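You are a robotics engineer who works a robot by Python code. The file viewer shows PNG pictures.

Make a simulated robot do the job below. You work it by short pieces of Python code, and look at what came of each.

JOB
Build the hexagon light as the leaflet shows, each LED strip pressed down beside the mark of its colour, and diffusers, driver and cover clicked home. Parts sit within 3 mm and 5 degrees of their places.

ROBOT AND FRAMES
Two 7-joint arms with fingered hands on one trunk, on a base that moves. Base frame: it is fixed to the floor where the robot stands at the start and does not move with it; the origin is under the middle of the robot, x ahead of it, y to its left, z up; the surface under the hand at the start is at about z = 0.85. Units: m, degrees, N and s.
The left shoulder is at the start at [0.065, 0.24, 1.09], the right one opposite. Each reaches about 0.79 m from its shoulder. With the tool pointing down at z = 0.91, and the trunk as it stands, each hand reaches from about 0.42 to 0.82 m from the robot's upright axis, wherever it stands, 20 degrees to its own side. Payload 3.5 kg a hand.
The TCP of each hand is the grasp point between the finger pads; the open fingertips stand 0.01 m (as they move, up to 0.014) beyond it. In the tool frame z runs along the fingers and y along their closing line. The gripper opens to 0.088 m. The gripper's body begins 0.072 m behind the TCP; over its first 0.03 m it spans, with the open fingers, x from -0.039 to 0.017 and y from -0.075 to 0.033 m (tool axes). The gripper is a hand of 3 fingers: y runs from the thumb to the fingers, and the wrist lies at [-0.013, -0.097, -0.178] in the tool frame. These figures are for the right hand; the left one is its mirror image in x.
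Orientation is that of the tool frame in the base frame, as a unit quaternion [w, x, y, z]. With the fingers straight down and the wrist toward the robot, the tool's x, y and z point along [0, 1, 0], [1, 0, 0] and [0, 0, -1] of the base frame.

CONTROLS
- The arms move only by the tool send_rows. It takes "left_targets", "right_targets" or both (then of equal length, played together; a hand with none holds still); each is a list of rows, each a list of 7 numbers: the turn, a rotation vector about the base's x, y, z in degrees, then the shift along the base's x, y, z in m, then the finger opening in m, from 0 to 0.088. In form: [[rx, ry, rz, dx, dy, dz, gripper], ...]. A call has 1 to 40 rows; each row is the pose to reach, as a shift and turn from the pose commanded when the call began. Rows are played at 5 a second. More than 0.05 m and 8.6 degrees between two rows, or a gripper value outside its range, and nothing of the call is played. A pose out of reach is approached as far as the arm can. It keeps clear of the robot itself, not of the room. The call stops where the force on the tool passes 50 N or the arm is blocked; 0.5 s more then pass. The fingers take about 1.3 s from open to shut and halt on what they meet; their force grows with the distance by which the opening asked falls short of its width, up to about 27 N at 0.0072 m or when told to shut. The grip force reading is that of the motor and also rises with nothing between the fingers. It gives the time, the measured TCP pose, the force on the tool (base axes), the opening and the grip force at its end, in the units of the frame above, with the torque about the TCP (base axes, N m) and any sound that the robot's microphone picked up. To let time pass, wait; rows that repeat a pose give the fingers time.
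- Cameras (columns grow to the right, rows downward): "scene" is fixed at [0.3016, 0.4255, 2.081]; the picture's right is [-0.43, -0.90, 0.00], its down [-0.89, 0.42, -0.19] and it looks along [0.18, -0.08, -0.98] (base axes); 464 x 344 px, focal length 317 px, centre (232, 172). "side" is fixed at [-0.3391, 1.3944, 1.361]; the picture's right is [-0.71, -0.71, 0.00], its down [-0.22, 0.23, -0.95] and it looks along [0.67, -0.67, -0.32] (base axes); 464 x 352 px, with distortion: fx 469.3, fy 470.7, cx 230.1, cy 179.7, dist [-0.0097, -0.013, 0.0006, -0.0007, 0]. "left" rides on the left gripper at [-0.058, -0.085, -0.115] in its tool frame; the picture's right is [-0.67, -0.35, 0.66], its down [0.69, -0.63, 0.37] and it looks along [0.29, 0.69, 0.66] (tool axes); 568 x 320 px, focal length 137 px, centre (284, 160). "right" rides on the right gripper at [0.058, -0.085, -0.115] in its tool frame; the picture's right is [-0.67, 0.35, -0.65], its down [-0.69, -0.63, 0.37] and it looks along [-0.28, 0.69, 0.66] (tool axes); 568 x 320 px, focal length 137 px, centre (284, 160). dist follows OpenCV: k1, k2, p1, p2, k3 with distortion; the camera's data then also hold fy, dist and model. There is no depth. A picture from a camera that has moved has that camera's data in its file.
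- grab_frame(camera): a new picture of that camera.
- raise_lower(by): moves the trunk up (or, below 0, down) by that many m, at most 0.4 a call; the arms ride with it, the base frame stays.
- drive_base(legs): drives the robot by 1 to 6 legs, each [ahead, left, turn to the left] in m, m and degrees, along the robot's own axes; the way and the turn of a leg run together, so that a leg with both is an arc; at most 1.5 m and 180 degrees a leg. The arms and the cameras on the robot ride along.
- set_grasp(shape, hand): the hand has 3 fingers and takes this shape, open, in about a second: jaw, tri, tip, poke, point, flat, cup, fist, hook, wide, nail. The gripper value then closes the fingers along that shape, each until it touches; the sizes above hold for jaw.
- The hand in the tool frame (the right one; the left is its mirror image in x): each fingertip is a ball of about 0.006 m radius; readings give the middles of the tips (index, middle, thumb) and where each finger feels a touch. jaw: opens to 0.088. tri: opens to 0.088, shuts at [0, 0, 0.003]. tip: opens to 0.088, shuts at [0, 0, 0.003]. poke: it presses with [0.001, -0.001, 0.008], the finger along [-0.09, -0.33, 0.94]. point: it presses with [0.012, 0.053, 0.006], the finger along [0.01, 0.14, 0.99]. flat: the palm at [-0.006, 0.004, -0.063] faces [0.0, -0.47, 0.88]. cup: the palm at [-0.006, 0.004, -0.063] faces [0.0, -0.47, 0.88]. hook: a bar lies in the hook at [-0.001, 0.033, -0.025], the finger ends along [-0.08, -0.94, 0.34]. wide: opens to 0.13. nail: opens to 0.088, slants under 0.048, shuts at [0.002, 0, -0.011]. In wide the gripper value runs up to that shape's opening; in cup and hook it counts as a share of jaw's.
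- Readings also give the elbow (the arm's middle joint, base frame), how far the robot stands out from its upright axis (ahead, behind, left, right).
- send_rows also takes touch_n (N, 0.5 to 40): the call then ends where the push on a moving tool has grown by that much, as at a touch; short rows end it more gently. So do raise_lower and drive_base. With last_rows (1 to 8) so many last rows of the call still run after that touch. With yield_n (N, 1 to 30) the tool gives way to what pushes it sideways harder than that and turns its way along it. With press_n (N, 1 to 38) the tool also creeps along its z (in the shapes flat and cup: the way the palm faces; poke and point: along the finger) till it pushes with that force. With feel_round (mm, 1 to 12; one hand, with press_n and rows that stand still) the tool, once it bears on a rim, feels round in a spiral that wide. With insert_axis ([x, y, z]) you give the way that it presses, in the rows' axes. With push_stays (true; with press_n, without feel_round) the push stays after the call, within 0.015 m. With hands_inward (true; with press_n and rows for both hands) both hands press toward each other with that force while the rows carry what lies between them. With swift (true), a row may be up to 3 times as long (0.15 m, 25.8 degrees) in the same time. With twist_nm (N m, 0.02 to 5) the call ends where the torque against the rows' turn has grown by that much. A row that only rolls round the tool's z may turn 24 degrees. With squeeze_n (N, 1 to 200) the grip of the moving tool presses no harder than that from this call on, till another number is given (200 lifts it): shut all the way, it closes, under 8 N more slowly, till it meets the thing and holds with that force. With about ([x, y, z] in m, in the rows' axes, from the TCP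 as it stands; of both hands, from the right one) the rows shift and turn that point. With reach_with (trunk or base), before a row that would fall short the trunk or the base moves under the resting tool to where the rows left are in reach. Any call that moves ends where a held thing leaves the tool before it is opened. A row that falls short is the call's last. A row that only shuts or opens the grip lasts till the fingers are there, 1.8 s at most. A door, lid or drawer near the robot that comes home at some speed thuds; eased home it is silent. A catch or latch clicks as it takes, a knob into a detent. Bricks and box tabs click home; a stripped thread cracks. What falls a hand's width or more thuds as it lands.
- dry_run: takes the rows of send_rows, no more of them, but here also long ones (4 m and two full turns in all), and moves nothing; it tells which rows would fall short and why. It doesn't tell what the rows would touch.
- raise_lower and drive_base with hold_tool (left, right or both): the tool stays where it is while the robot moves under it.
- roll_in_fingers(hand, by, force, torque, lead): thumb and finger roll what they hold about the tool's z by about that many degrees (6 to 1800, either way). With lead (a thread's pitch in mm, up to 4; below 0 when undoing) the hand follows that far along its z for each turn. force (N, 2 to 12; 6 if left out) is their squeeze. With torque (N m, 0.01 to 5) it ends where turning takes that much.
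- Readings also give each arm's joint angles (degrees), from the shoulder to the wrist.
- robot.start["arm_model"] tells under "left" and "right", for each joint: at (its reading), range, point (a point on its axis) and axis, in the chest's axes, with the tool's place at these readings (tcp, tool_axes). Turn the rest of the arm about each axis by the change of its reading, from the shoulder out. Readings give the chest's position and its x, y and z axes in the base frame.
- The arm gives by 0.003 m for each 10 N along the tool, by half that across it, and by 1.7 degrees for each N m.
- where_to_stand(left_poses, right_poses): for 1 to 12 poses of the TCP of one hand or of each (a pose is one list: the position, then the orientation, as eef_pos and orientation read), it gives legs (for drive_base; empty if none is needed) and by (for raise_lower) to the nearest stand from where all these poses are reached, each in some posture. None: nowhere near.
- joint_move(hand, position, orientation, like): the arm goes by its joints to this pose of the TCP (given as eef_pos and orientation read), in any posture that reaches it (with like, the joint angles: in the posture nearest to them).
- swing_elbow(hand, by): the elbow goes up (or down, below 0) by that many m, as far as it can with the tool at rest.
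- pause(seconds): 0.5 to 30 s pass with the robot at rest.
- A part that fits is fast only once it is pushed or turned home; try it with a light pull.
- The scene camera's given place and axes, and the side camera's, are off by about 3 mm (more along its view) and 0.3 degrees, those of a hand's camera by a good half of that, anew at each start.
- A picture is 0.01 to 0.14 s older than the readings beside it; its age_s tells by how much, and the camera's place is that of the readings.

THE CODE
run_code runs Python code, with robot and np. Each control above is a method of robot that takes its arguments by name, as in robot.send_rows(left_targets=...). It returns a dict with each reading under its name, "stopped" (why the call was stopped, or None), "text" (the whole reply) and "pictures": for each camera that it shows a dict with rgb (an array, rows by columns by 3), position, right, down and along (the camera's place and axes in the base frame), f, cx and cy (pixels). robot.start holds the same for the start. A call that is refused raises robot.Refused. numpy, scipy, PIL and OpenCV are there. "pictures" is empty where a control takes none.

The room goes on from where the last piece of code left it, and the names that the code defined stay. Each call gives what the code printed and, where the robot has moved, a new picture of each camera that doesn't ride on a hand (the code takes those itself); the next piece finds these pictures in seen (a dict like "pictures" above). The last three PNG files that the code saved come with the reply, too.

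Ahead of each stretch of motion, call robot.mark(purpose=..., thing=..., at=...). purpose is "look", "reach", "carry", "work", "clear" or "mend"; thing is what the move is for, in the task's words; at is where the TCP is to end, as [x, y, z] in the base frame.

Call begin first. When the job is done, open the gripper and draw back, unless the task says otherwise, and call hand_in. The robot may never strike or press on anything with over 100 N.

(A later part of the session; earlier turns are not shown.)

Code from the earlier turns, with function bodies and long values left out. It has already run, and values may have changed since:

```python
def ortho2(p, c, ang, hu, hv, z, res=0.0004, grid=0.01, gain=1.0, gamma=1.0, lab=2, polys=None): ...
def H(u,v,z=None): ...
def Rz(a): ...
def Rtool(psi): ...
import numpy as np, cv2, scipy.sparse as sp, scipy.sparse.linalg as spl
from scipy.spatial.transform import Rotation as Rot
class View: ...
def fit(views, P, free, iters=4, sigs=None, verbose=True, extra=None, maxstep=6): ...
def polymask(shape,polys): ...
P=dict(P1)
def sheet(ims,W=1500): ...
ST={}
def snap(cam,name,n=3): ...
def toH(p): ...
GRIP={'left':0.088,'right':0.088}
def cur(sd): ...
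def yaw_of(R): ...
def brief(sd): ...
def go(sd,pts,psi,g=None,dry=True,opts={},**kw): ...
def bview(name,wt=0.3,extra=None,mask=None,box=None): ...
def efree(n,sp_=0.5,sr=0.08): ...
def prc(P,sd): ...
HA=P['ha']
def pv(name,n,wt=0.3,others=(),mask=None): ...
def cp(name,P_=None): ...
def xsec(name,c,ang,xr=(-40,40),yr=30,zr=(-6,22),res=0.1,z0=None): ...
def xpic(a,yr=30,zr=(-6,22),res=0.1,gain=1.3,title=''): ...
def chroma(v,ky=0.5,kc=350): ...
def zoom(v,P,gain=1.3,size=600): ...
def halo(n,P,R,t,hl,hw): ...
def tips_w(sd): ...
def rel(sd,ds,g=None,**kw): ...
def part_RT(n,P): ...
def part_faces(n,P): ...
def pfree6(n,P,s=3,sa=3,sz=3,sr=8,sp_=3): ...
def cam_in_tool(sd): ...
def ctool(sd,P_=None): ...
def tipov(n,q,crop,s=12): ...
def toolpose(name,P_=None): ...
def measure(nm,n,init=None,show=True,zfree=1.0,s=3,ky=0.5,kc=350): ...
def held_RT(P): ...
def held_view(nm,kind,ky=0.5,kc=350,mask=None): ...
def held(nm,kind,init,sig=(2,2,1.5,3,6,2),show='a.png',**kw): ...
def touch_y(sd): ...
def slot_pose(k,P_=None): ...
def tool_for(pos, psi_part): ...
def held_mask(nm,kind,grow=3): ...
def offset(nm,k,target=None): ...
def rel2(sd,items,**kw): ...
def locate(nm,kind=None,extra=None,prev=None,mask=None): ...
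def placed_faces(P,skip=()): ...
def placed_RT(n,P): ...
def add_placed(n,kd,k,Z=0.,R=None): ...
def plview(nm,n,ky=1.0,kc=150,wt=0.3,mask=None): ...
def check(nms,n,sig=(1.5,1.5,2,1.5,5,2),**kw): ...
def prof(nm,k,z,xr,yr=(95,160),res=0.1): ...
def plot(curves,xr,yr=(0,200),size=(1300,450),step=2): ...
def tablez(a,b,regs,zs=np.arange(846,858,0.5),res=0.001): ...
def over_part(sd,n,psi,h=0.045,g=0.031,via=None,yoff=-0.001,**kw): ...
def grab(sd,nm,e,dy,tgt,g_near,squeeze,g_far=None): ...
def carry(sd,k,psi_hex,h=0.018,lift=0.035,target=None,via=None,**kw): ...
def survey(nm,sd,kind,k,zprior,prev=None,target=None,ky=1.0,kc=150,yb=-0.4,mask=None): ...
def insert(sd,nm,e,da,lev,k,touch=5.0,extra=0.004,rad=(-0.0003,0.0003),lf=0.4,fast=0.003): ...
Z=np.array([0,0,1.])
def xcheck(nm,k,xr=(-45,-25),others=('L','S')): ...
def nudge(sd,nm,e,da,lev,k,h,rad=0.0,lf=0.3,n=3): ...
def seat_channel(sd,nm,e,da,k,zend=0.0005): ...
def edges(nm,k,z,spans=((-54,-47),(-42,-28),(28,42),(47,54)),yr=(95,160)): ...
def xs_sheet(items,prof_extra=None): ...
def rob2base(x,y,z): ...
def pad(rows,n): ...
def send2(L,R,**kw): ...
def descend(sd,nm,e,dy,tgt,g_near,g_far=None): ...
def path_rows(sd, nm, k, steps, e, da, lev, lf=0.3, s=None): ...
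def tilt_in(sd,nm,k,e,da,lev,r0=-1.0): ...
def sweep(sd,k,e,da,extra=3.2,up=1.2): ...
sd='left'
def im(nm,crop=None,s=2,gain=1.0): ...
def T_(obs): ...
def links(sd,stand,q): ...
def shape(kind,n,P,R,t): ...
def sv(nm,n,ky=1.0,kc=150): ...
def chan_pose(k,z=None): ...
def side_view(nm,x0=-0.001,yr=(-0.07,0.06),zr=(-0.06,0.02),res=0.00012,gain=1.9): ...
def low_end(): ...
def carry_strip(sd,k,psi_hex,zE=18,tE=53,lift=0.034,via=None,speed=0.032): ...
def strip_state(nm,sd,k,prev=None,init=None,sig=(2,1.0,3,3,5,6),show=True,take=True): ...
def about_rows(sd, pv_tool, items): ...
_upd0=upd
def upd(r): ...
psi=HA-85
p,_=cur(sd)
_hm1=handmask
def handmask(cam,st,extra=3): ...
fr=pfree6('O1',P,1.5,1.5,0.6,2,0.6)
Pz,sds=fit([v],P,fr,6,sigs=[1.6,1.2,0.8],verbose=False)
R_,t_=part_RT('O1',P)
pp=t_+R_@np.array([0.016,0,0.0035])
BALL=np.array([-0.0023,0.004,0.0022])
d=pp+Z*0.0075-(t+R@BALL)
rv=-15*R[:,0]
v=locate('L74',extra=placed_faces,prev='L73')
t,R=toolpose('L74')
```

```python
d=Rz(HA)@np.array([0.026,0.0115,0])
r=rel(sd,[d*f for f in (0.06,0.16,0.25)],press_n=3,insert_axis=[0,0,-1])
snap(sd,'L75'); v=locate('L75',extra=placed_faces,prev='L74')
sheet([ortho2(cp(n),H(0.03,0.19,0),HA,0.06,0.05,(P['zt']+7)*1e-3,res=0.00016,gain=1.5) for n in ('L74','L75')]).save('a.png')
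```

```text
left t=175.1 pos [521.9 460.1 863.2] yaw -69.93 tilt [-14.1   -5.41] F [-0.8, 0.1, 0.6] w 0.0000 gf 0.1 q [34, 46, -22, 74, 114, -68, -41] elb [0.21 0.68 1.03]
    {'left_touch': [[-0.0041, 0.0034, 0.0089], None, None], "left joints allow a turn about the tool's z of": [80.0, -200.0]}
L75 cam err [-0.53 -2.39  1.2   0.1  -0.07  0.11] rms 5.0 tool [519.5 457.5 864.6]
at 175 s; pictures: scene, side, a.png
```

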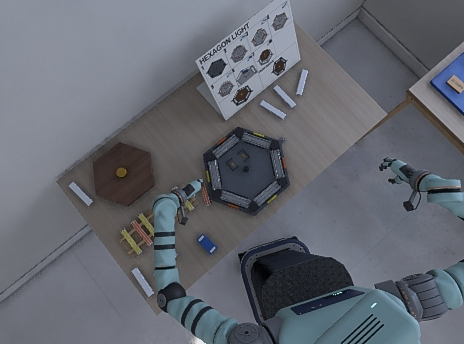

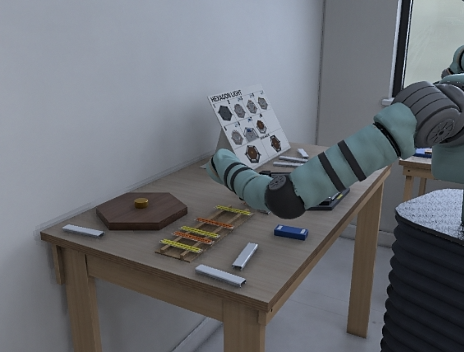

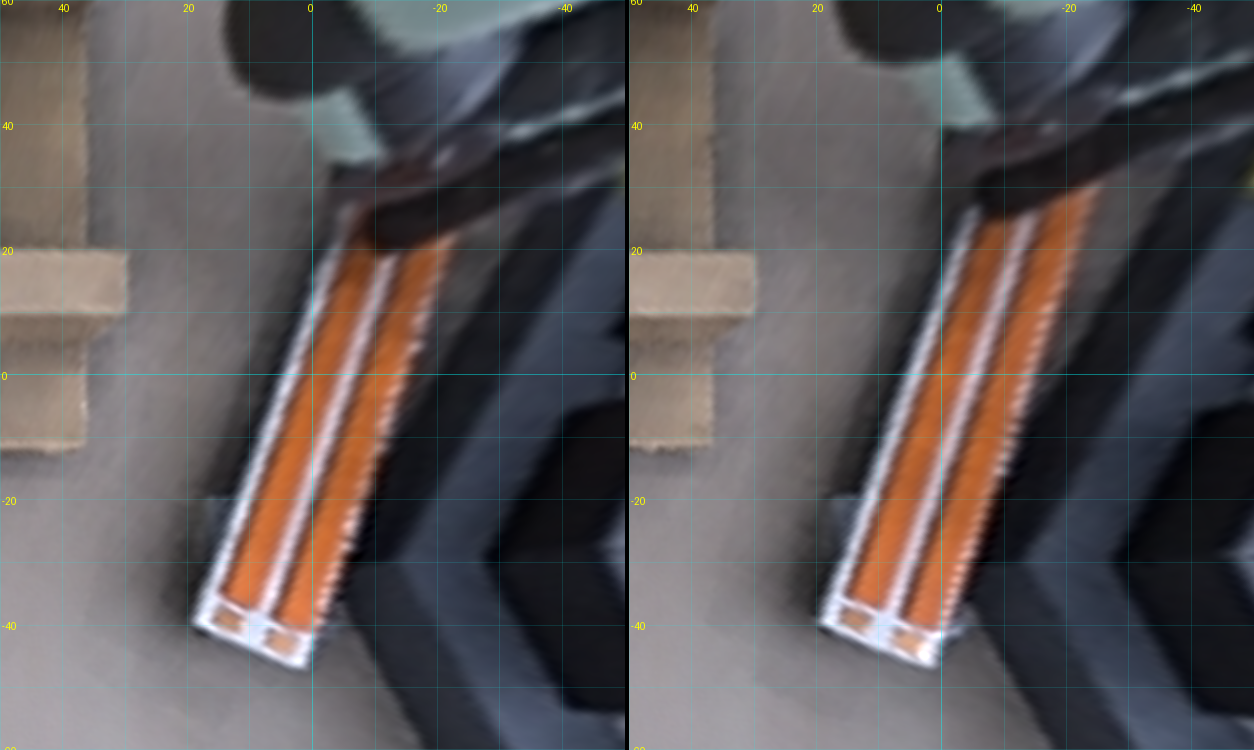

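```python
v=sv('L75','O1',0.8,200); fr=pfree6('O1',P,2,3,0.5,2,0.5)
Pz,sds=fit([v],P,fr,7,sigs=[2,1.6,1.2,0.8],verbose=False); prc(Pz,sds)
for k_ in fr: P[k_]=Pz[k_]
t,R=toolpose('L75'); R_,t_=part_RT('O1',P); ex=Rz(P['O1_a'])[:,0]; ey=Rz(P['O1_a'])[:,1]
BALL=np.array([-0.0029,0.0015,0.003])-np.array([0.0008,0.0012,0.0018])
b=t+R@BALL; print('ball now: s,lat,z-zt',np.round([(b-t_)@ex*1000,(b-t_)@ey*1000,b[2]*1000-P['zt']],1))
g1=t_+ex*0.044-ey*0.0168; g1[2]=(P['zt']+6.8)*1e-3
print('gap point r60',np.array(toH(g1))@[0.5,0.866]*1000-P['ap'])
dg=g1-b; pu=(ey*np.cos(np.radians(8))-ex*np.sin(np.radians(8)))
rows=[Z*0.003,dg*[0.5,0.5,0]+Z*0.003,dg*[1,1,0]+Z*0.002,dg*[1,1,0]+Z*0.001,dg*[1,1,0.6],dg,dg+pu*0.003,dg+pu*0.008,dg+pu*0.014,dg+pu*0.0195,dg+pu*0.021,dg+pu*0.019+Z*0.007,dg+pu*0.019+Z*0.012]
r=rel(sd,rows)
snap(sd,'L76'); v=locate('L76',extra=placed_faces,prev='L75')
ortho2(cp('L76'),H(0.045,0.19,0),HA,0.075,0.06,(P['zt']+6)*1e-3,res=0.00018,gain=1.5).save('a.png')
```

```text
O1_x=497.97(0.31)  O1_y=451.38(0.45)  O1_a=-7.27(0.48)  O1_z=-9.11(0.43)  O1_r=-3.67(1.04)  O1_p=3.31(0.46)
ball now: s,lat,z-zt [17.6  6.6  9. ]
gap point r60 7.284768112975939
left t=178.2 pos [546.1 453.  872.6] yaw -69.82 tilt [-13.98  -5.41] F [0.1, -0.3, -0.2] w 0.0000 gf 0.0 q [39, 44, -23, 68, 115, -70, -42] elb [0.23 0.66 1.03]
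    {"left joints allow a turn about the tool's z of": [50.0, -190.0]}
L76 cam err [ 1.79 -1.62  0.76  0.03 -0.09 -0.  ] rms 4.7 tool [543.4 450.9 873.1]
at 178 s; pictures: scene, side, a.png
```

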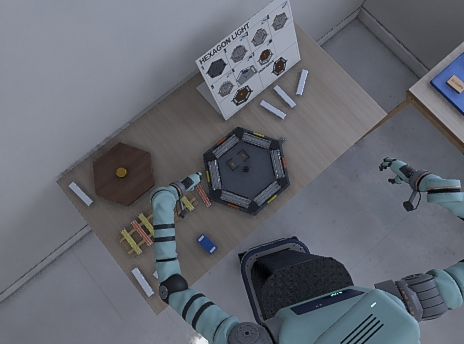

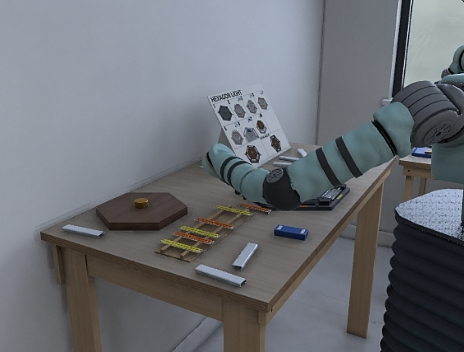

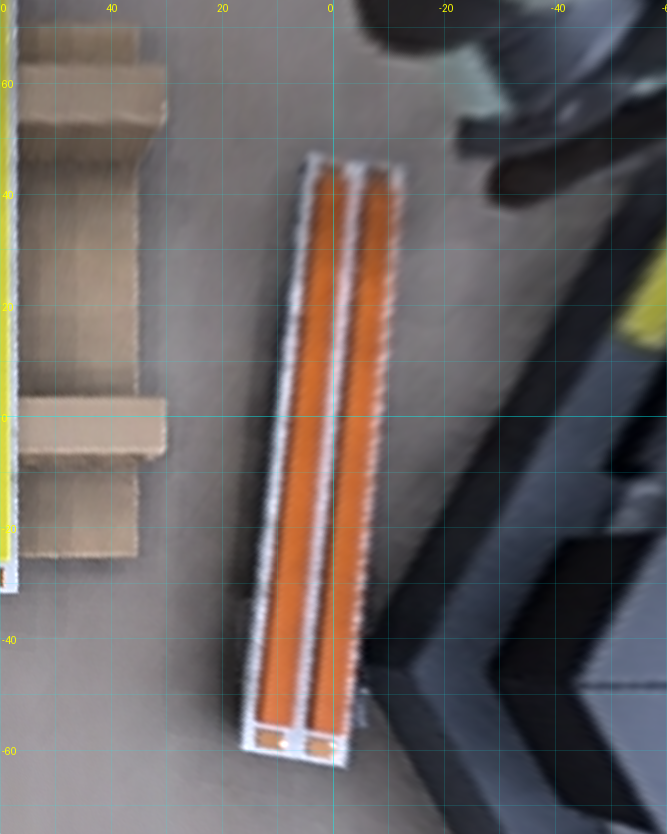

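```python
c=H(0.040,0.191,0); P.update(O1_x=c[0]*1000,O1_y=c[1]*1000,O1_a=HA-6,O1_r=0.)
v=sv('L76','O1',0.8,200); fr=pfree6('O1',P,2,3,0.6,2,0.6)
Pz,sds=fit([v],P,fr,7,sigs=[2,1.6,1.2,0.8],verbose=False); prc(Pz,sds)
for k_ in fr: P[k_]=Pz[k_]
t,R=toolpose('L76'); R_,t_=part_RT('O1',P); ex=Rz(P['O1_a'])[:,0]; ey=Rz(P['O1_a'])[:,1]
print(np.round(np.array(toH(t_))*1000,1))
b=t+R@BALL; g1=t_-ex*(0.0563+0.009); g1[2]=(P['zt']+11.6)*1e-3; dg=g1-b; print(np.round(dg*1000,1))
rows=[dg*[f,f,0]+Z*0.002 for f in (0.15,0.42,0.7,0.92,1.0)]+[dg*[1,1,0.7],dg]+[dg+ex*x for x in (0.004,0.010,0.017,0.0215,0.022)]+[dg+ex*0.019+Z*0.008,dg+ex*0.022+Z*0.018]
r=rel(sd,rows)
snap(sd,'L77'); v=locate('L77',extra=placed_faces,prev='L76')
ortho2(cp('L77'),H(0.045,0.19,0),HA,0.075,0.06,(P['zt']+6)*1e-3,res=0.00018,gain=1.5).save('a.png')
```

```text
O1_x=495.90(0.09)  O1_y=461.72(0.32)  O1_a=6.22(0.33)  O1_z=-9.25(0.37)  O1_r=-1.31(0.62)  O1_p=3.67(0.40)
[ 39.5 190.1]
[-109.1    5.6   -5.9]
left t=181.3 pos [459.3 460.7 884.7] yaw -69.82 tilt [-13.98  -5.41] F [-0.2, 0.0, 0.1] w 0.0000 gf 0.0 q [24, 54, -20, 95, 111, -63, -32] elb [0.16 0.73 1.03]
    {"left joints allow a turn about the tool's z of": [210.0, -170.0]}
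L77 cam err [ 1.11 -1.45  1.09  0.04 -0.09 -0.04] rms 4.8 tool [456.4 459.  884.9]
at 181 s; pictures: scene, side, a.png
```

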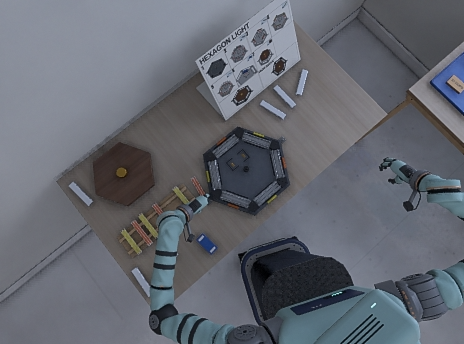

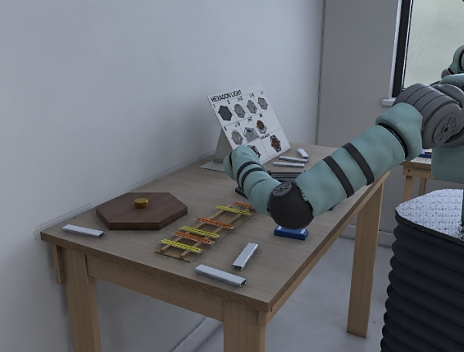

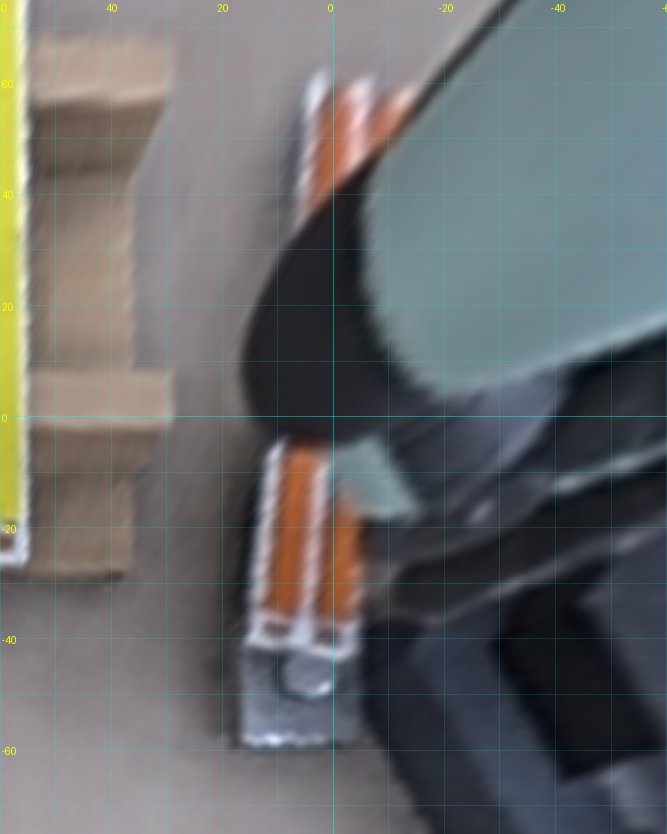

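```python
c=H(0.059,0.189,0); P.update(O1_x=c[0]*1000,O1_y=c[1]*1000,O1_a=HA-6.5,O1_r=0.,O1_z=2.5-P['sz'],O1_p=2.6)
R_,t_=part_RT('O1',P); psi=P['O1_a']-90
robot.mark(purpose='reach',thing='first orange strip',at=[float(t_[0]),float(t_[1]),0.849])
t=t_+Rtool(psi)@np.array([0.004,0.002,0])+Z*0.034
r=go(sd,[t],psi,0.0,speed=0.025,rot=6)
r=upd(robot.set_grasp(shape='nail',hand='left')); GRIP[sd]=0.088
r=rel(sd,[-Z*0.003,-Z*0.008,-Z*0.014],g=[0.06,0.04,0.027])
snap(sd,'L78'); v=locate('L78',extra=placed_faces)
v=sv('L78','O1',0.8,200); fr=pfree6('O1',P,2,3,1.0,2,1.0)
Pz,sds=fit([v],P,fr,7,sigs=[2,1.6,1.2,0.8],verbose=False); prc(Pz,sds)
for k_ in fr: P[k_]=Pz[k_]
t,R=toolpose('L78'); R_,t_=part_RT('O1',P); e=R.T@(t_-t); dy=(P['O1_a']-90-yaw_of(R)+90)%180-90
print('hex',np.round(np.array(toH(t_))*1000,1),'underside above table %.1f'%(t_[2]*1000-P['zt']),'in tool',np.round(e*1000,1),'dyaw %.2f'%dy,ST['left_fingertips'])
zoom(v,P,1.4,800).save('a.png')
```

```text
left t=182.9 pos [517.1 463.5 890.6] yaw -81.74 tilt [-0.12  0.11] F [-0.6, -0.5, -0.2] w 0.0000 gf 0.0 q [46, 50, -32, 73, 117, -85, -33] elb [0.25 0.67 1.07]
    {"left joints allow a turn about the tool's z of": [60.0, -150.0]}
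left t=185.0 pos [519.4 463.3 876.8] yaw -81.74 tilt [-0.12  0.11] F [-0.3, 0.3, 0.6] w 0.0381 gf 0.0 q [46, 48, -32, 71, 116, -84, -35] elb [0.25 0.67 1.06]
    {"left joints allow a turn about the tool's z of": [60.0, -160.0]}
L78 cam err [ 0.91 -2.34  0.5   0.03 -0.13  0.11] rms 4.6 tool [515.9 462.6 877.6]
O1_x=514.99(0.27)  O1_y=465.09(0.51)  O1_a=6.15(0.56)  O1_z=-8.72(0.77)  O1_r=-0.80(1.19)  O1_p=2.84(0.83)
hex [ 58.9 188.4] underside above table 2.5 in tool [-0.6 -2.6 20.6] dyaw -1.98 [[-0.0014, 0.0229, -0.0111], [0.0084, -0.0029, -0.0405], [-0.0007, -0.0236, -0.0119]]
at 185 s; pictures: scene, side, a.png
```

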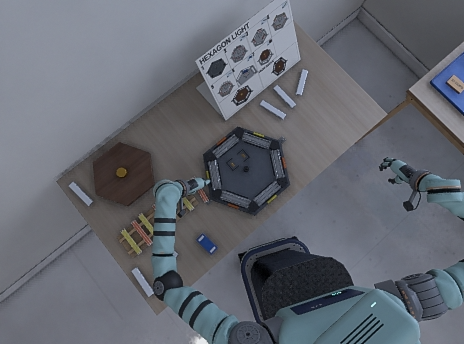

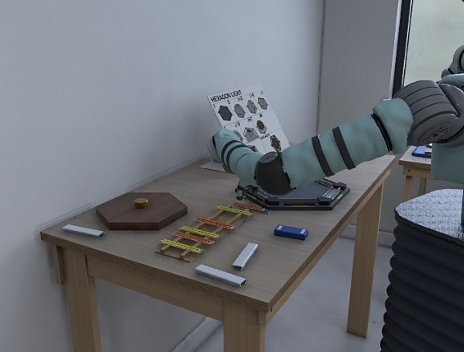

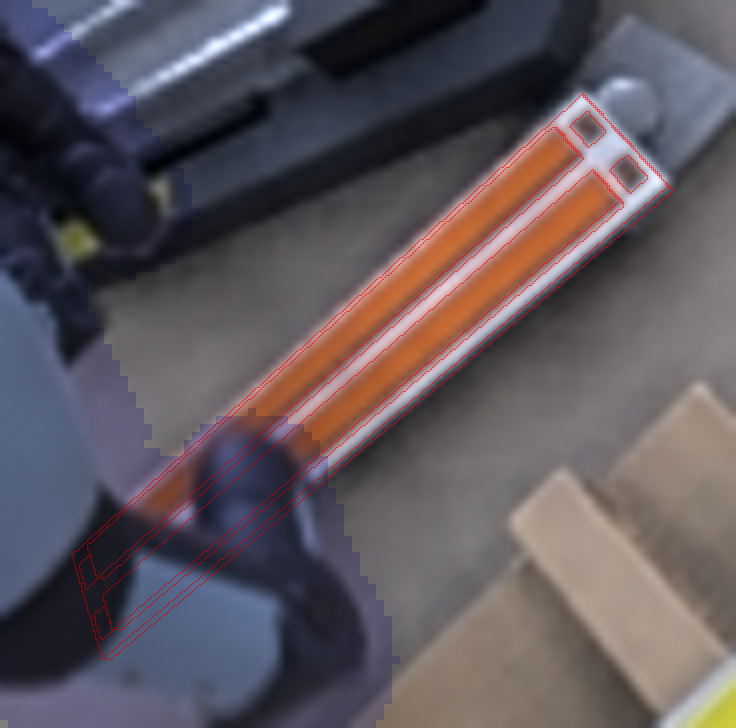

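```python
GRIP[sd]=0.024
r=descend(sd,'L78',e,dy,(-4.0,-0.9,-6.0),0.024)
r=rel(sd,[Z*0]*5,press_n=2.5)
print(ST['left_fingertips'],ST.get('left_touch'))
snap(sd,'L79'); v=locate('L79',extra=placed_faces,prev='L78')
v=sv('L79','O1',0.8,200); fr=pfree6('O1',P,1,1,0.7,2,0.7)
Pz,sds=fit([v],P,fr,7,sigs=[1.6,1.2,0.8],verbose=False); prc(Pz,sds)
t,R=toolpose('L79'); R_,t_=part_RT('O1',Pz); e=R.T@(t_-t); dy=(Pz['O1_a']-90-yaw_of(R)+90)%180-90
print('underside above table %.1f'%(t_[2]*1000-P['zt']),'in tool',np.round(e*1000,1),'dyaw %.2f'%dy)
zoom(v,Pz,1.4,800).save('a.png')
```

```text
left t=186.4 pos [520.5 465.3 850. ] yaw -83.58 tilt [-0.13  0.34] F [0.2, 0.1, -0.4] w 0.0249 gf 0.1 q [46, 45, -32, 65, 116, -84, -41] elb [0.25 0.65 1.05]
    {"left joints allow a turn about the tool's z of": [50.0, -200.0]}
left t=187.7 pos [522.8 465.4 845.7] yaw -83.58 tilt [-0.25  0.33] F [0.5, 0.6, 0.8] w 0.0249 gf 0.0 q [45, 45, -32, 64, 115, -84, -42] elb [0.25 0.65 1.05]
    {'left_mean force': [0.28, 0.13, 0.05], 'left_touch': [[-0.0016, 0.0384, -0.0164], None, None], 'right_mean force': [-0.04, 0.29, 0.11], "left joints allow a turn about the tool's z of": [40.0, -200.0]}
[[-0.0013, 0.0178, -0.0111], [0.0078, -0.0028, -0.0393], [-0.0015, -0.019, -0.0121]] [[-0.0016, 0.0384, -0.0164], None, None]
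L79 cam err [ 0.53 -1.98 -0.57 -0.04 -0.04  0.09] rms 5.3 tool [518.8 464.3 846.7]
O1_x=514.36(0.19)  O1_y=464.95(0.34)  O1_a=6.22(0.43)  O1_z=-8.85(0.37)  O1_r=-2.22(0.91)  O1_p=3.05(0.46)
underside above table 2.3 in tool [ -4.4  -1.1 -10.1] dyaw -0.17
at 188 s; pictures: scene, side, a.png
```

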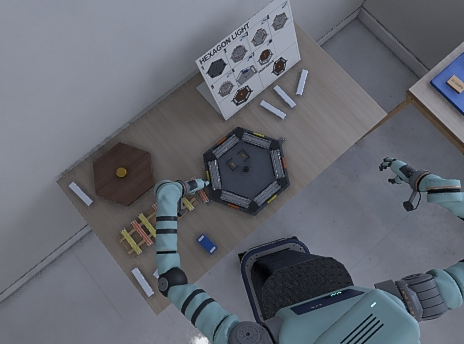

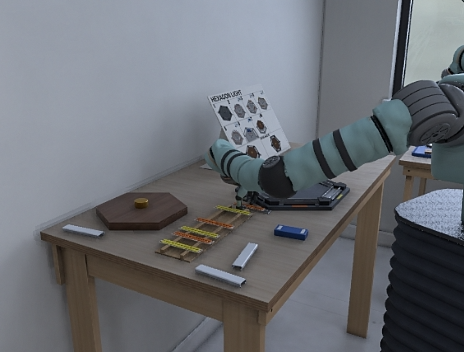

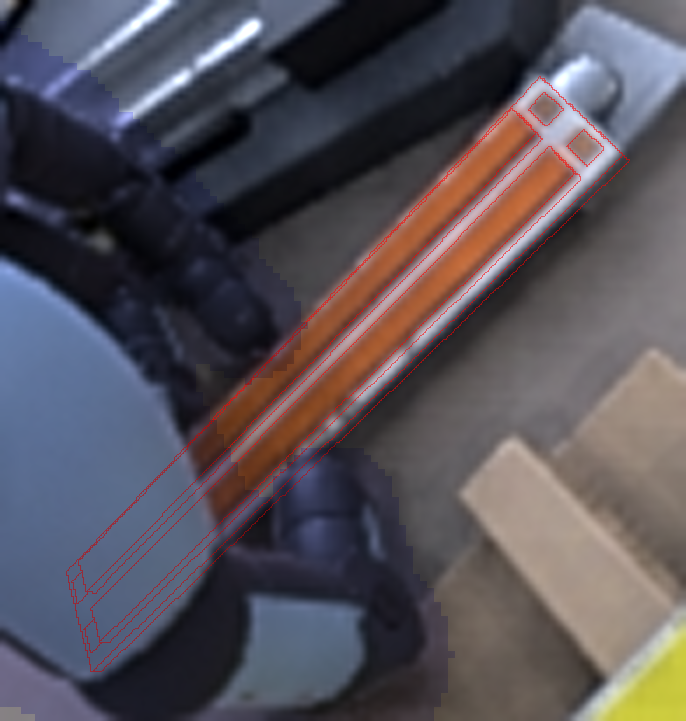

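```python
r=rel(sd,[Z*0]*3,g=0.0,press_n=2,squeeze_n=4)
print(ST['left_fingertips'],ST.get('left_touch'))
snap(sd,'L80')
vh=held('L80','S',(-4.4,touch_y(sd)-1.6,-10.1,0,0,3),sig=(2,1.0,1.5,3,8,2.0),ky=0.8,kc=200,show=None); i1=zoom(vh,P,1.4,650)
robot.mark(purpose='carry',thing='first orange strip',at=[*slot_pose(120)[0][:2],0.872])
r=rel(sd,[Z*0.002,Z*0.005,Z*0.009,Z*0.013,Z*0.016])
print(ST['left_fingertips'],ST.get('left_touch'))
snap(sd,'L81')
vh=held('L81','S',(-4.4,touch_y(sd)-1.6,-9.5,0,0,P['h_p']),sig=(2,1.0,1.5,3,8,6.0),ky=0.8,kc=200,show=None); i2=zoom(vh,P,1.4,650)
sheet([i1,i2]).save('a.png')
```

```text
left t=189.2 pos [522.7 465.1 845.2] yaw -83.58 tilt [-0.13  0.34] F [-0.2, -0.4, 0.7] w 0.0153 gf 4.7 q [45, 45, -32, 64, 115, -84, -42] elb [0.25 0.65 1.05]
    {'left_mean force': [0.02, -0.19, 0.83], 'left_touch': [[-0.0023, 0.0077, -0.0102], None, [-0.0022, -0.01, -0.0116]], 'right_mean force': [0.08, 0.05, -0.02], "left joints allow a turn about the tool's z of": [40.0, -200.0]}
[[-0.0017, 0.0123, -0.0106], [0.0073, -0.003, -0.0451], [-0.0018, -0.015, -0.012]] [[-0.0023, 0.0077, -0.0102], None, [-0.0022, -0.01, -0.0116]]
h_x=-3.74(0.57)  h_y=-6.41(0.62)  h_z=-10.58(0.78)  h_a=1.35(0.89)  h_r=-10.65(2.21)  h_p=3.63(1.12)
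rms 15.7
left t=190.5 pos [520.5 466.  860.1] yaw -83.58 tilt [-0.13  0.34] F [0.4, -0.6, -0.5] w 0.0143 gf 3.9 q [46, 46, -32, 67, 116, -85, -40] elb [0.25 0.66 1.06]
    {'left_touch': [[-0.0021, 0.0071, -0.0103], None, [0.0008, -0.0091, -0.0061]], "left joints allow a turn about the tool's z of": [50.0, -200.0]}
[[-0.0017, 0.0123, -0.0106], [0.0074, -0.003, -0.0461], [-0.0018, -0.015, -0.012]] [[-0.0021, 0.0071, -0.0103], None, [0.0008, -0.0091, -0.0061]]
h_x=-4.44(0.28)  h_y=-5.57(0.69)  h_z=-11.45(0.86)  h_a=-1.90(1.34)  h_r=-2.80(1.96)  h_p=-2.76(1.74)
rms 9.1
at 190 s; pictures: scene, side, a.png
```

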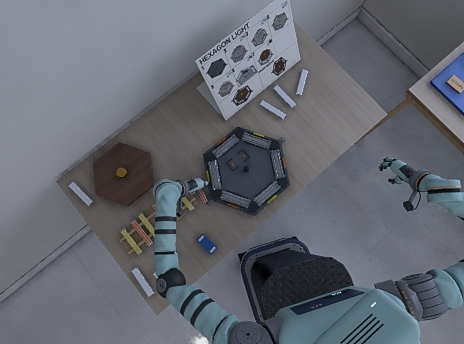

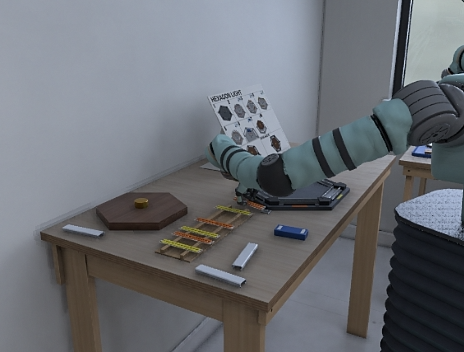

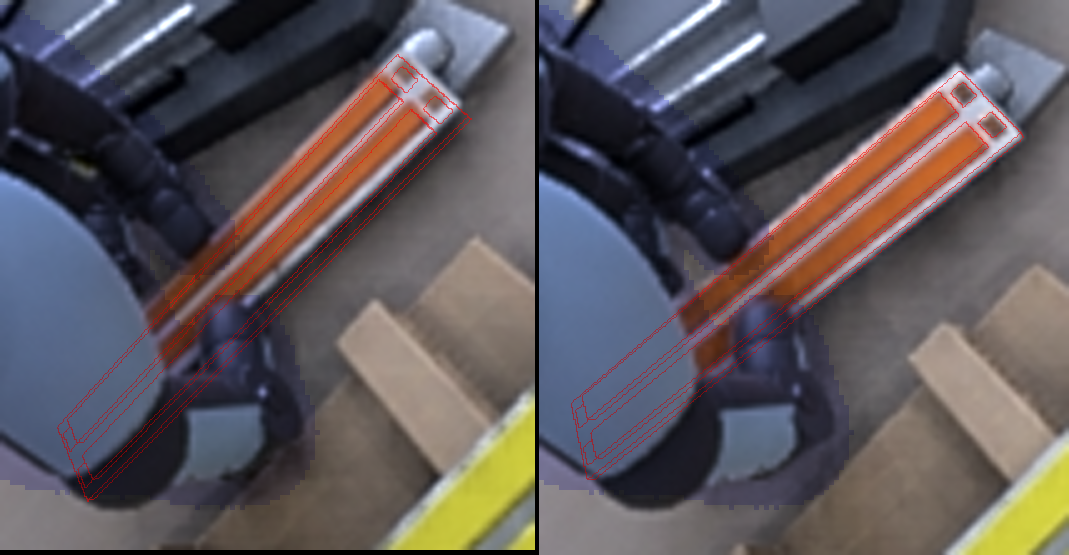

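```python
def held_multi(nm,inits,sig,ky=0.8,kc=200):
    best=None
    for init in inits:
        for k_,x in zip('xyzarp',init): P['h_'+k_]=x
        v=held_view(nm,'S',ky=ky,kc=kc)
        fr={'h_'+k:(st,x,s) for k,x,s,st in zip('xyzarp',init,sig,(0.4,0.4,0.4,0.5,1.5,0.6))}
        Ph,sds=fit([v],P,fr,6,sigs=[1.6,1.2,0.8],verbose=False)
        if best is None or v.rms<best[0]: best=(v.rms,{k:Ph[k] for k in fr},v,sds)
    P.update(best[1]); print(nm,' '.join('%s=%.2f'%kv for kv in best[1].items()),'rms %.1f'%best[0]); return best[2]
ims=[]
for nm in ('L80','L81'):
    v=held_multi(nm,[(-4.4,-2.8,z,0,r_,p_) for z in (-10,) for r_ in (-16,0,16) for p_ in (-5,3)],(2,1.0,2,3,8,4)); ims.append(zoom(v,P,1.4,650))
    Rh,th=held_RT(P)
    for y in (9,-9): print('   edge',np.round((th+Rh@np.array([0.002,y*1e-3,0]))*1000,1))
sheet(ims).save('a.png')
```

```text
L80 h_x=-4.57 h_y=-2.38 h_z=-10.30 h_a=-1.06 h_r=-2.89 h_p=3.09 rms 4.8
   edge [ -2.4 -11.3  -9.7]
   edge [ -2.7   6.6 -10.7]
L81 h_x=-4.40 h_y=-3.20 h_z=-8.89 h_a=-1.38 h_r=-14.44 h_p=-3.97 rms 6.0
   edge [ -2.  -11.9  -6.8]
   edge [ -2.8   5.6 -11.3]
at 190 s; pictures: a.png
```

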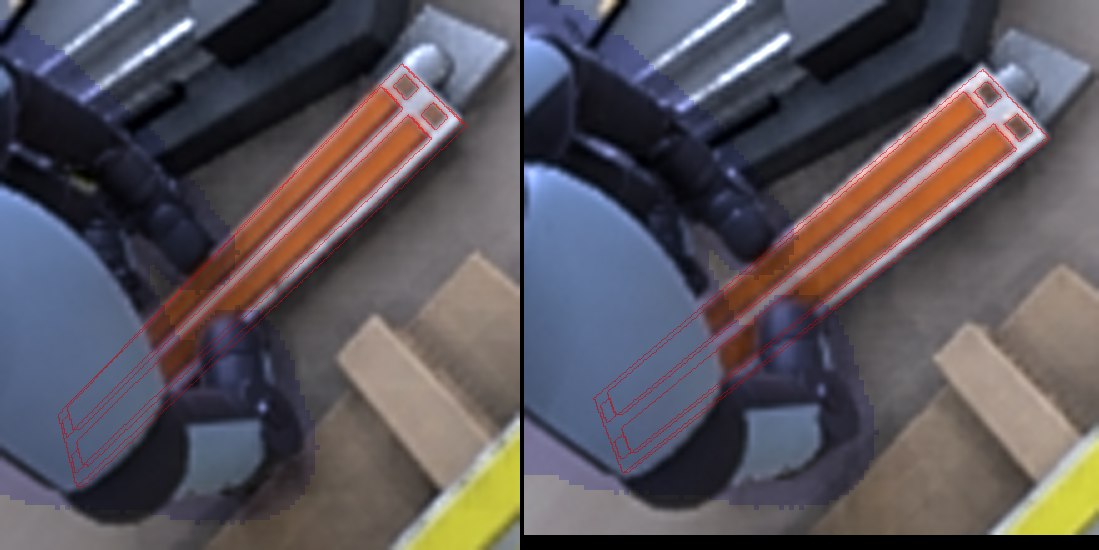

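```python
r=rel(sd,[Z*0.002,Z*0.006,Z*0.012,Z*0.018,Z*0.024,Z*0.028],squeeze_n=2.5)
print(ST['left_fingertips'],ST.get('left_touch'))
snap(sd,'L82')
v=held_multi('L82',[(-4.4,-3.0,z,0,r_,p_) for z,r_ in ((-9,-14),(-6.5,0)) for p_ in (-5,-12,-20)],(2,1.0,2,3,8,5)); zoom(v,P,1.4,650).save('a.png')
Rh,th=held_RT(P)
for y in (9,-9): print('   edge',np.round((th+Rh@np.array([0.002,y*1e-3,0]))*1000,1))
```

```text
left t=192.0 pos [521.1 465.9 888.6] yaw -83.58 tilt [-0.13  0.34] F [-0.8, 0.3, -0.6] w 0.0133 gf 2.0 q [47, 49, -32, 70, 118, -87, -36] elb [0.25 0.67 1.07]
    {'left_touch': [[-0.0027, 0.0082, -0.0083], None, [0.0016, -0.01, -0.0056]], "left joints allow a turn about the tool's z of": [60.0, -150.0]}
[[-0.0018, 0.0127, -0.0105], [0.0082, -0.0024, -0.0452], [-0.0018, -0.015, -0.012]] [[-0.0027, 0.0082, -0.0083], None, [0.0016, -0.01, -0.0056]]
L82 h_x=-4.81 h_y=-2.91 h_z=-8.24 h_a=-0.09 h_r=-13.88 h_p=-2.34 rms 5.8
   edge [ -2.7 -11.6  -6.2]
   edge [ -2.9   5.8 -10.5]
at 192 s; pictures: scene, side, a.png
```

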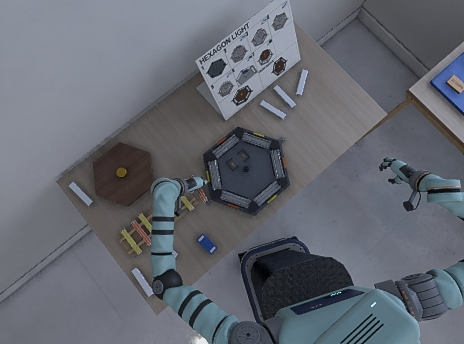

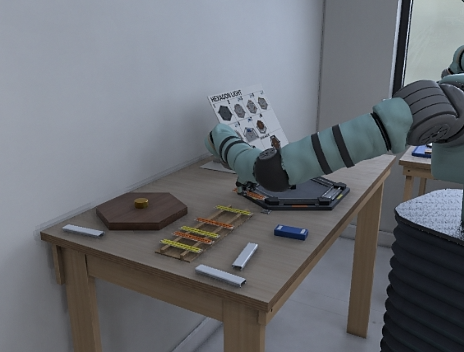

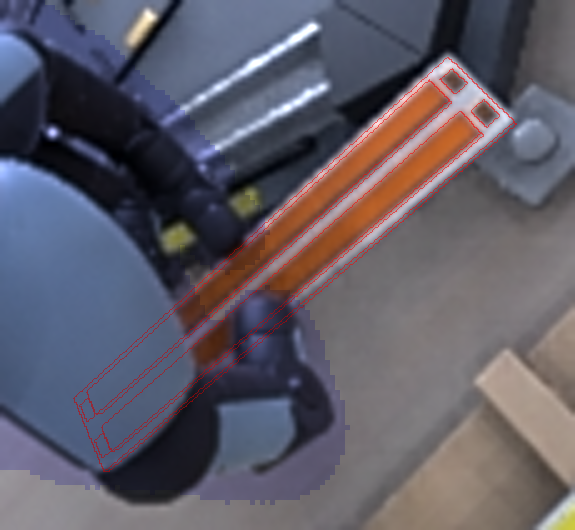

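```python
def carry_strip(sd,k,psi_hex,pitch=7.,roll=0.,zE=18,tE=53.5,rE=0.,lift=0.0,via=None,speed=0.016,rot=4,above=0.010):
    c,a=chan_pose(k,0); psi=HA+psi_hex-P['h_a']; R0=Rtool(HA+psi_hex); ex=R0[:,0]; er=Rz(a)[:,0]
    Rt=Rot.from_rotvec(R0[:,1]*np.radians(pitch+P['h_p'])).as_matrix()@Rot.from_rotvec(ex*np.radians(roll)).as_matrix()@Rtool(psi)
    t=c-ex*tE*1e-3+er*rE*1e-3+Z*zE*1e-3-Rt@low_end()
    Rh,th=held_RT(P); sl_=(Rt@(2*(th-low_end())))[2]*1000; print('high end above low end by %.1f mm'%sl_); assert sl_>0
    p,_=cur(sd); zt_=max(p[2]+lift,t[2]+above)
    return go(sd,([[p[0],p[1],zt_]] if lift>0 else [])+[[*v[:2],zt_] for v in (via or [])]+[[*(t+(p-t)*0.06)[:2],zt_],t],Rt,rspan=(0.08,0.92),round_=0.02,speed=speed,rot=rot)
def strip_state(nm,sd,k,prev=None,inits=None,sig=(1.5,1.0,1.5,3,4,4),show=True,take=True,yb=-1.6):
    if take: snap(sd,nm)
    inits=inits or [(P['h_x'],touch_y(sd)+yb,P['h_z'],P['h_a'],P['h_r'],P['h_p'])]
    vh=held_multi(nm,inits,sig)
    v=locate(nm,'S',extra=placed_faces,prev=prev)
    t,R=toolpose(nm); Rh,th=held_RT(P); c,a=chan_pose(k,0); er=Rz(a)[:,0]; et=Rz(a)[:,1]; s=np.sign(-R[:,0]@et)
    F=np.stack([er,s*et,Z]); E=F@(t+R@low_end()-c)*1000; G=F@(t+R@(2*th-low_end())-c)*1000
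    w=F@R@Rh[:,1]; w=w*np.sign(w[0])
    print('low end (r,t,z)',np.round(E,1),' high end',np.round(G,1),'outer edge higher by %.1f'%(18*w[2]),' tool',np.round(F@(t-c)*1000,1),'thumb side r sign',int(np.sign(-R[:,1]@er)))
    if show:
        b=vh.box; vv=View(v.p,v.cam,v.build,(max(b[0]-25,0),max(b[1]-15,0),min(b[2]+25,568),min(b[3]+25,320)),v.mask,name=nm)
        sheet([zoom(vh,P,1.5,700),zoom(vv,P,1.7,750)]).save('a.png')
    return E,G,F
P['h_a']=-0.5;P['h_p']=-3.0
k=120
r=carry_strip(sd,k,-60,pitch=7.0,zE=18,rE=-0.5)
if not r['stopped']: E,G,F=strip_state('L83',sd,k)
```

```text
high end above low end by 13.7 mm
left t=195.1 pos [427.7 358.6 881.9] yaw -44.57 tilt [ 2.73 -2.96] F [0.3, 0.0, 0.0] w 0.0126 gf 2.0 q [37, 47, -41, 114, 62, -78, 43] elb [0.21 0.68 1.03]
    {'left_touch': [[-0.0025, 0.0076, -0.0096], None, [-0.0023, -0.0111, -0.0058]], "left joints allow a turn about the tool's z of": [270.0, -110.0]}
L83 h_x=-3.96 h_y=-5.25 h_z=-10.10 h_a=-1.82 h_r=-11.99 h_p=-5.13 rms 5.5
L83 cam err [ 0.86 -0.53 -0.51  0.03 -0.02  0.16] rms 3.5 tool [425.5 358.5 883.5]
low end (r,t,z) [ 4.1 53.7 18.7]  high end [  1.2 -57.4  37. ] outer edge higher by -3.7  tool [-2.6 -6.5 18.1] thumb side r sign 1
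at 195 s; pictures: scene, side, a.png
```

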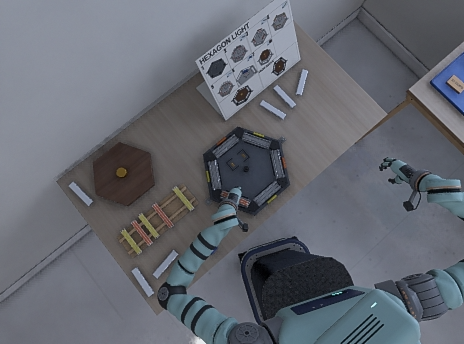

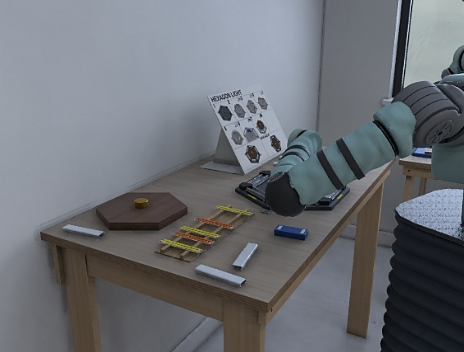

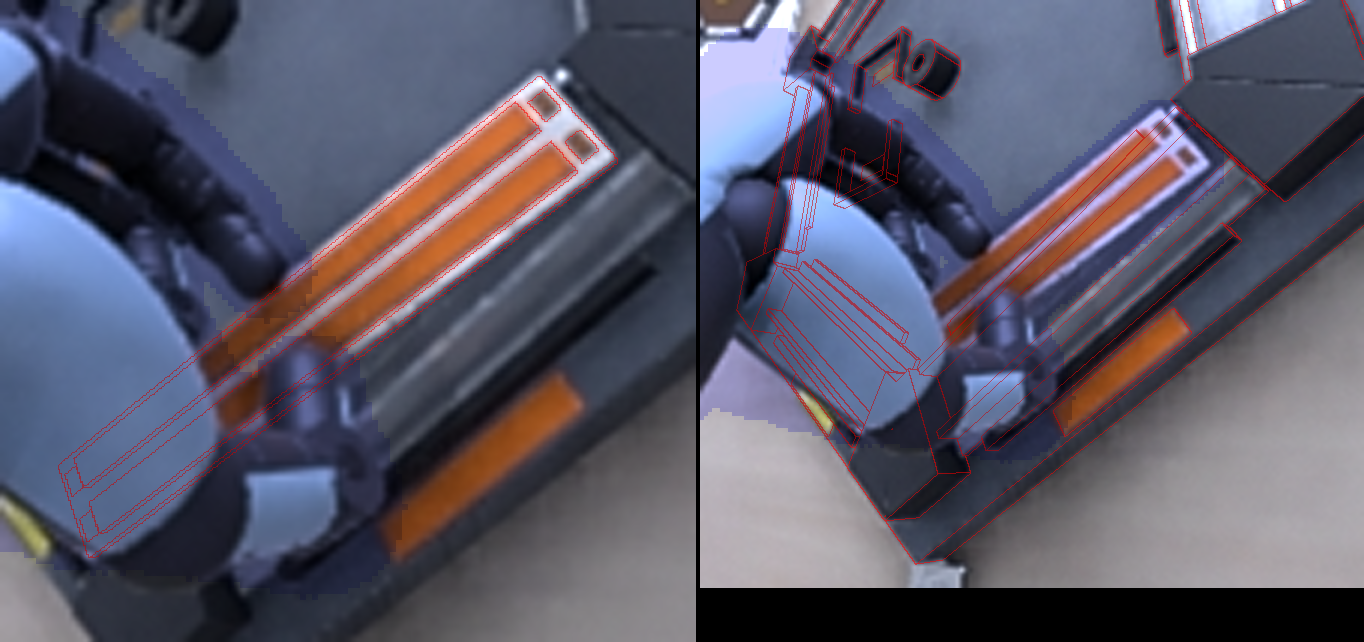

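```python
E,G,F=strip_state('L83',sd,k,inits=[(-4.5,-3.0,-8.2,-1.0,-13,-4)],sig=(0.6,0.35,0.8,3,3,4),take=False,prev='L83')
snap('scene','S83',n=16)
for i in range(6): P['S83e%d'%i]=P['S21e%d'%i]
c,a=chan_pose(k,0)
t,R=toolpose('L83'); Rh,th=held_RT(P)
pol=[([t+R@(th+Rh@np.array([x*56.3,y*9,3])*1e-3) for x,y in ((1,1),(1,-1),(-1,-1),(-1,1),(1,1))],'cyan')]
pol+=[([c+Rz(a)@np.array([y,x*57,9.3])*1e-3 for x in (-1,1)],'red') for y in (-11,11)]+[([c+Rz(a)@np.array([27.7+y,x*22,0])*1e-3 for x,y in ((1,3.7),(1,-3.7),(-1,-3.7),(-1,3.7),(1,3.7))],'yellow')]
ortho2(cp('S83'),c,a,0.045,0.08,(P['zp']+25)*1e-3,res=0.00016,gain=1.6,polys=pol,grid=0).save('b.png')
```

```text
L83 h_x=-3.99 h_y=-3.14 h_z=-7.51 h_a=-2.40 h_r=-14.18 h_p=-4.50 rms 5.4
L83 cam err [ 0.86 -0.53 -0.55  0.02 -0.02  0.16] rms 3.5 tool [425.5 358.5 883.5]
low end (r,t,z) [ 2.6 53.7 16.7]  high end [ -1.5 -57.6  33.9] outer edge higher by -4.3  tool [-2.6 -6.5 18.1] thumb side r sign 1
at 195 s; pictures: a.png, b.png
```

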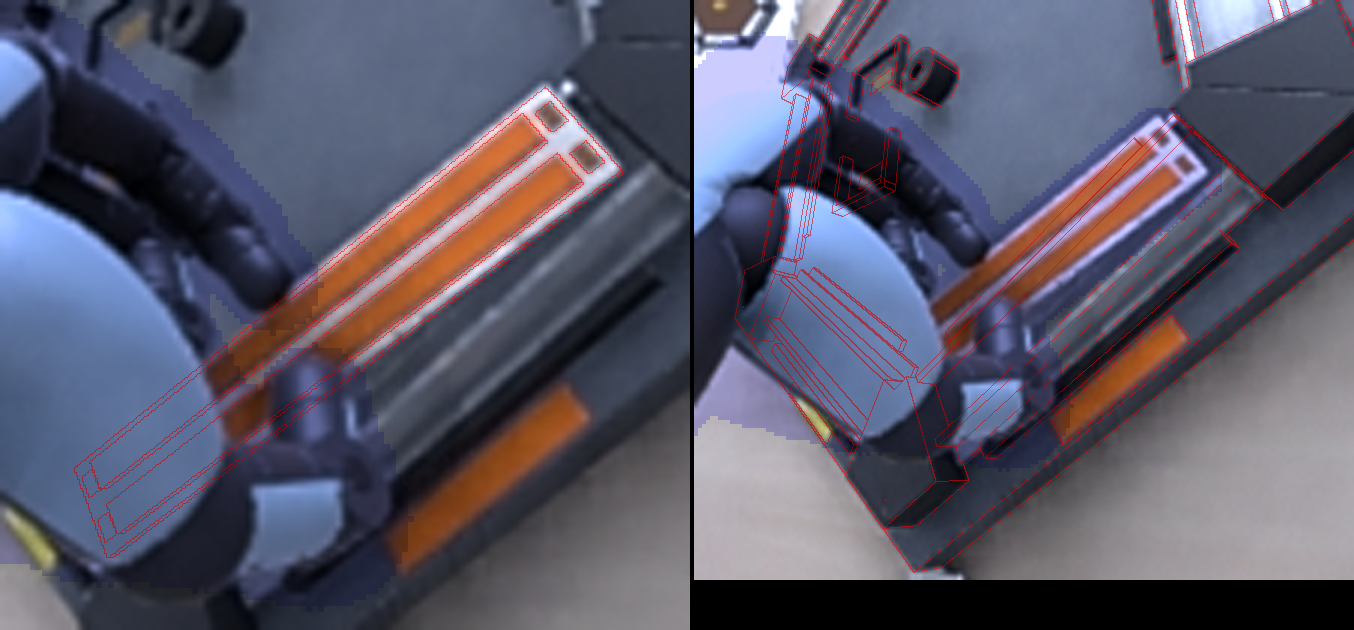

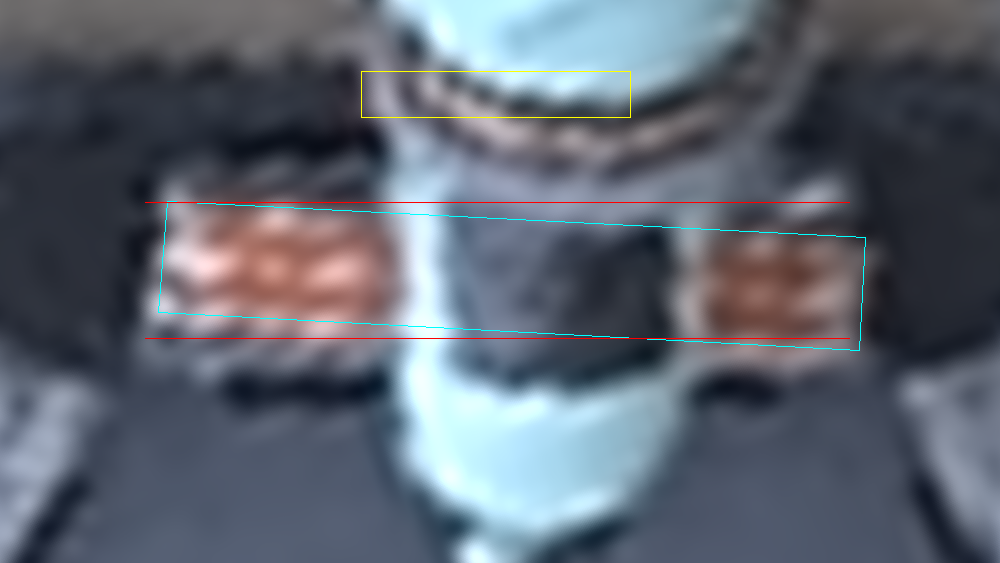

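```python
def strip_rows(sd,nm,E,G,F,steps):
    # steps: (r,t,z of the low end, pitch deg, share of yaw correction, extra roll deg (outer edge up +), opening)
    t,R=toolpose(nm); a=R@low_end(); er,et=F[0],F[1]; d=E-G
    p0=np.degrees(np.arctan2(-d[2],np.hypot(d[0],d[1]))); y0=np.arctan2(d[0],d[1]); it=[]
    for r_,t_,z_,p_,fy,ro,g in steps:
        Rr=Rot.from_rotvec(np.cross(Z,et)*np.radians(p_-p0))*Rot.from_rotvec(np.cross(er,Z)*np.radians(ro))*Rot.from_rotvec(np.cross(er,et)*y0*fy)
        dE=F.T@(np.array([r_,t_,z_])-E)*1e-3
        it.append((np.degrees(Rr.as_rotvec()),dE+a-Rr.apply(a),g))
    return it
steps=[(-1.5,53.7,14.5,8.8,0.5,0,0),(-3,53.7,12.5,8.8,0.85,0,0),(-3,54,10.5,8.6,0.85,0,0),(-2,54.3,9,8.4,0.85,0,0),(0.3,54.6,8.2,8.2,0.85,0,0),(1.5,55,7.3,8,0.85,0,0),(1.5,55.3,6,7.6,0.85,0,0),(0.3,55.8,4.8,7.2,0.85,0,0),(-0.2,56.1,4.2,7,0.85,0,0)]
it=strip_rows(sd,'L83',E,G,F,steps)
# check the geometry of the last row
t,R=toolpose('L83'); Rh,th=held_RT(P); Rr=Rot.from_rotvec(np.radians(it[-1][0])).as_matrix(); c,a=chan_pose(k,0)
print([np.round(F@(t+it[-1][1]+Rr@R@x-c)*1000,1) for x in (low_end(),2*th-low_end())])
assert abs((F@(t+it[-1][1]+Rr@R@(2*th-low_end())-c)*1000)[2]-17.9)<1 and abs((F@(t+it[-1][1]+Rr@R@(2*th-low_end())-c)*1000)[0])<1.5
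robot.mark(purpose='carry',thing='first orange strip',at=[float(c[0]),float(c[1]),0.868])
r=rel2(sd,it)
E,G,F=strip_state('L84',sd,k,prev='L83',inits=[(-4.0,-3.1,-7.6,P['h_a'],-13,P['h_p'])],sig=(0.8,0.35,0.8,3,4,4))
```

```text
[array([-0.2, 56.1,  4.2]), array([ -0.8, -55.7,  17.9])]
left t=197.2 pos [426.2 356.7 867.5] yaw -42.82 tilt [ 2.01 -1.75] F [0.5, -0.2, 1.4] w 0.0126 gf 2.5 q [36, 46, -41, 112, 61, -77, 44] elb [0.21 0.67 1.02]
    {'left_touch': [[-0.0026, 0.0068, -0.0084], None, [-0.0018, -0.0105, -0.0051]], "left joints allow a turn about the tool's z of": [270.0, -110.0]}
L84 h_x=-3.88 h_y=-3.09 h_z=-7.45 h_a=-1.44 h_r=-14.47 h_p=-5.64 rms 6.3
L84 cam err [ 0.08  0.6  -1.75  0.   -0.04  0.09] rms 3.3 tool [424.4 357.3 869.6]
low end (r,t,z) [-0.5 55.2  3.2]  high end [  0.9 -56.3  19.7] outer edge higher by -4.4  tool [-2.7 -4.9  4.2] thumb side r sign 1
at 197 s; pictures: scene, side, a.png
```

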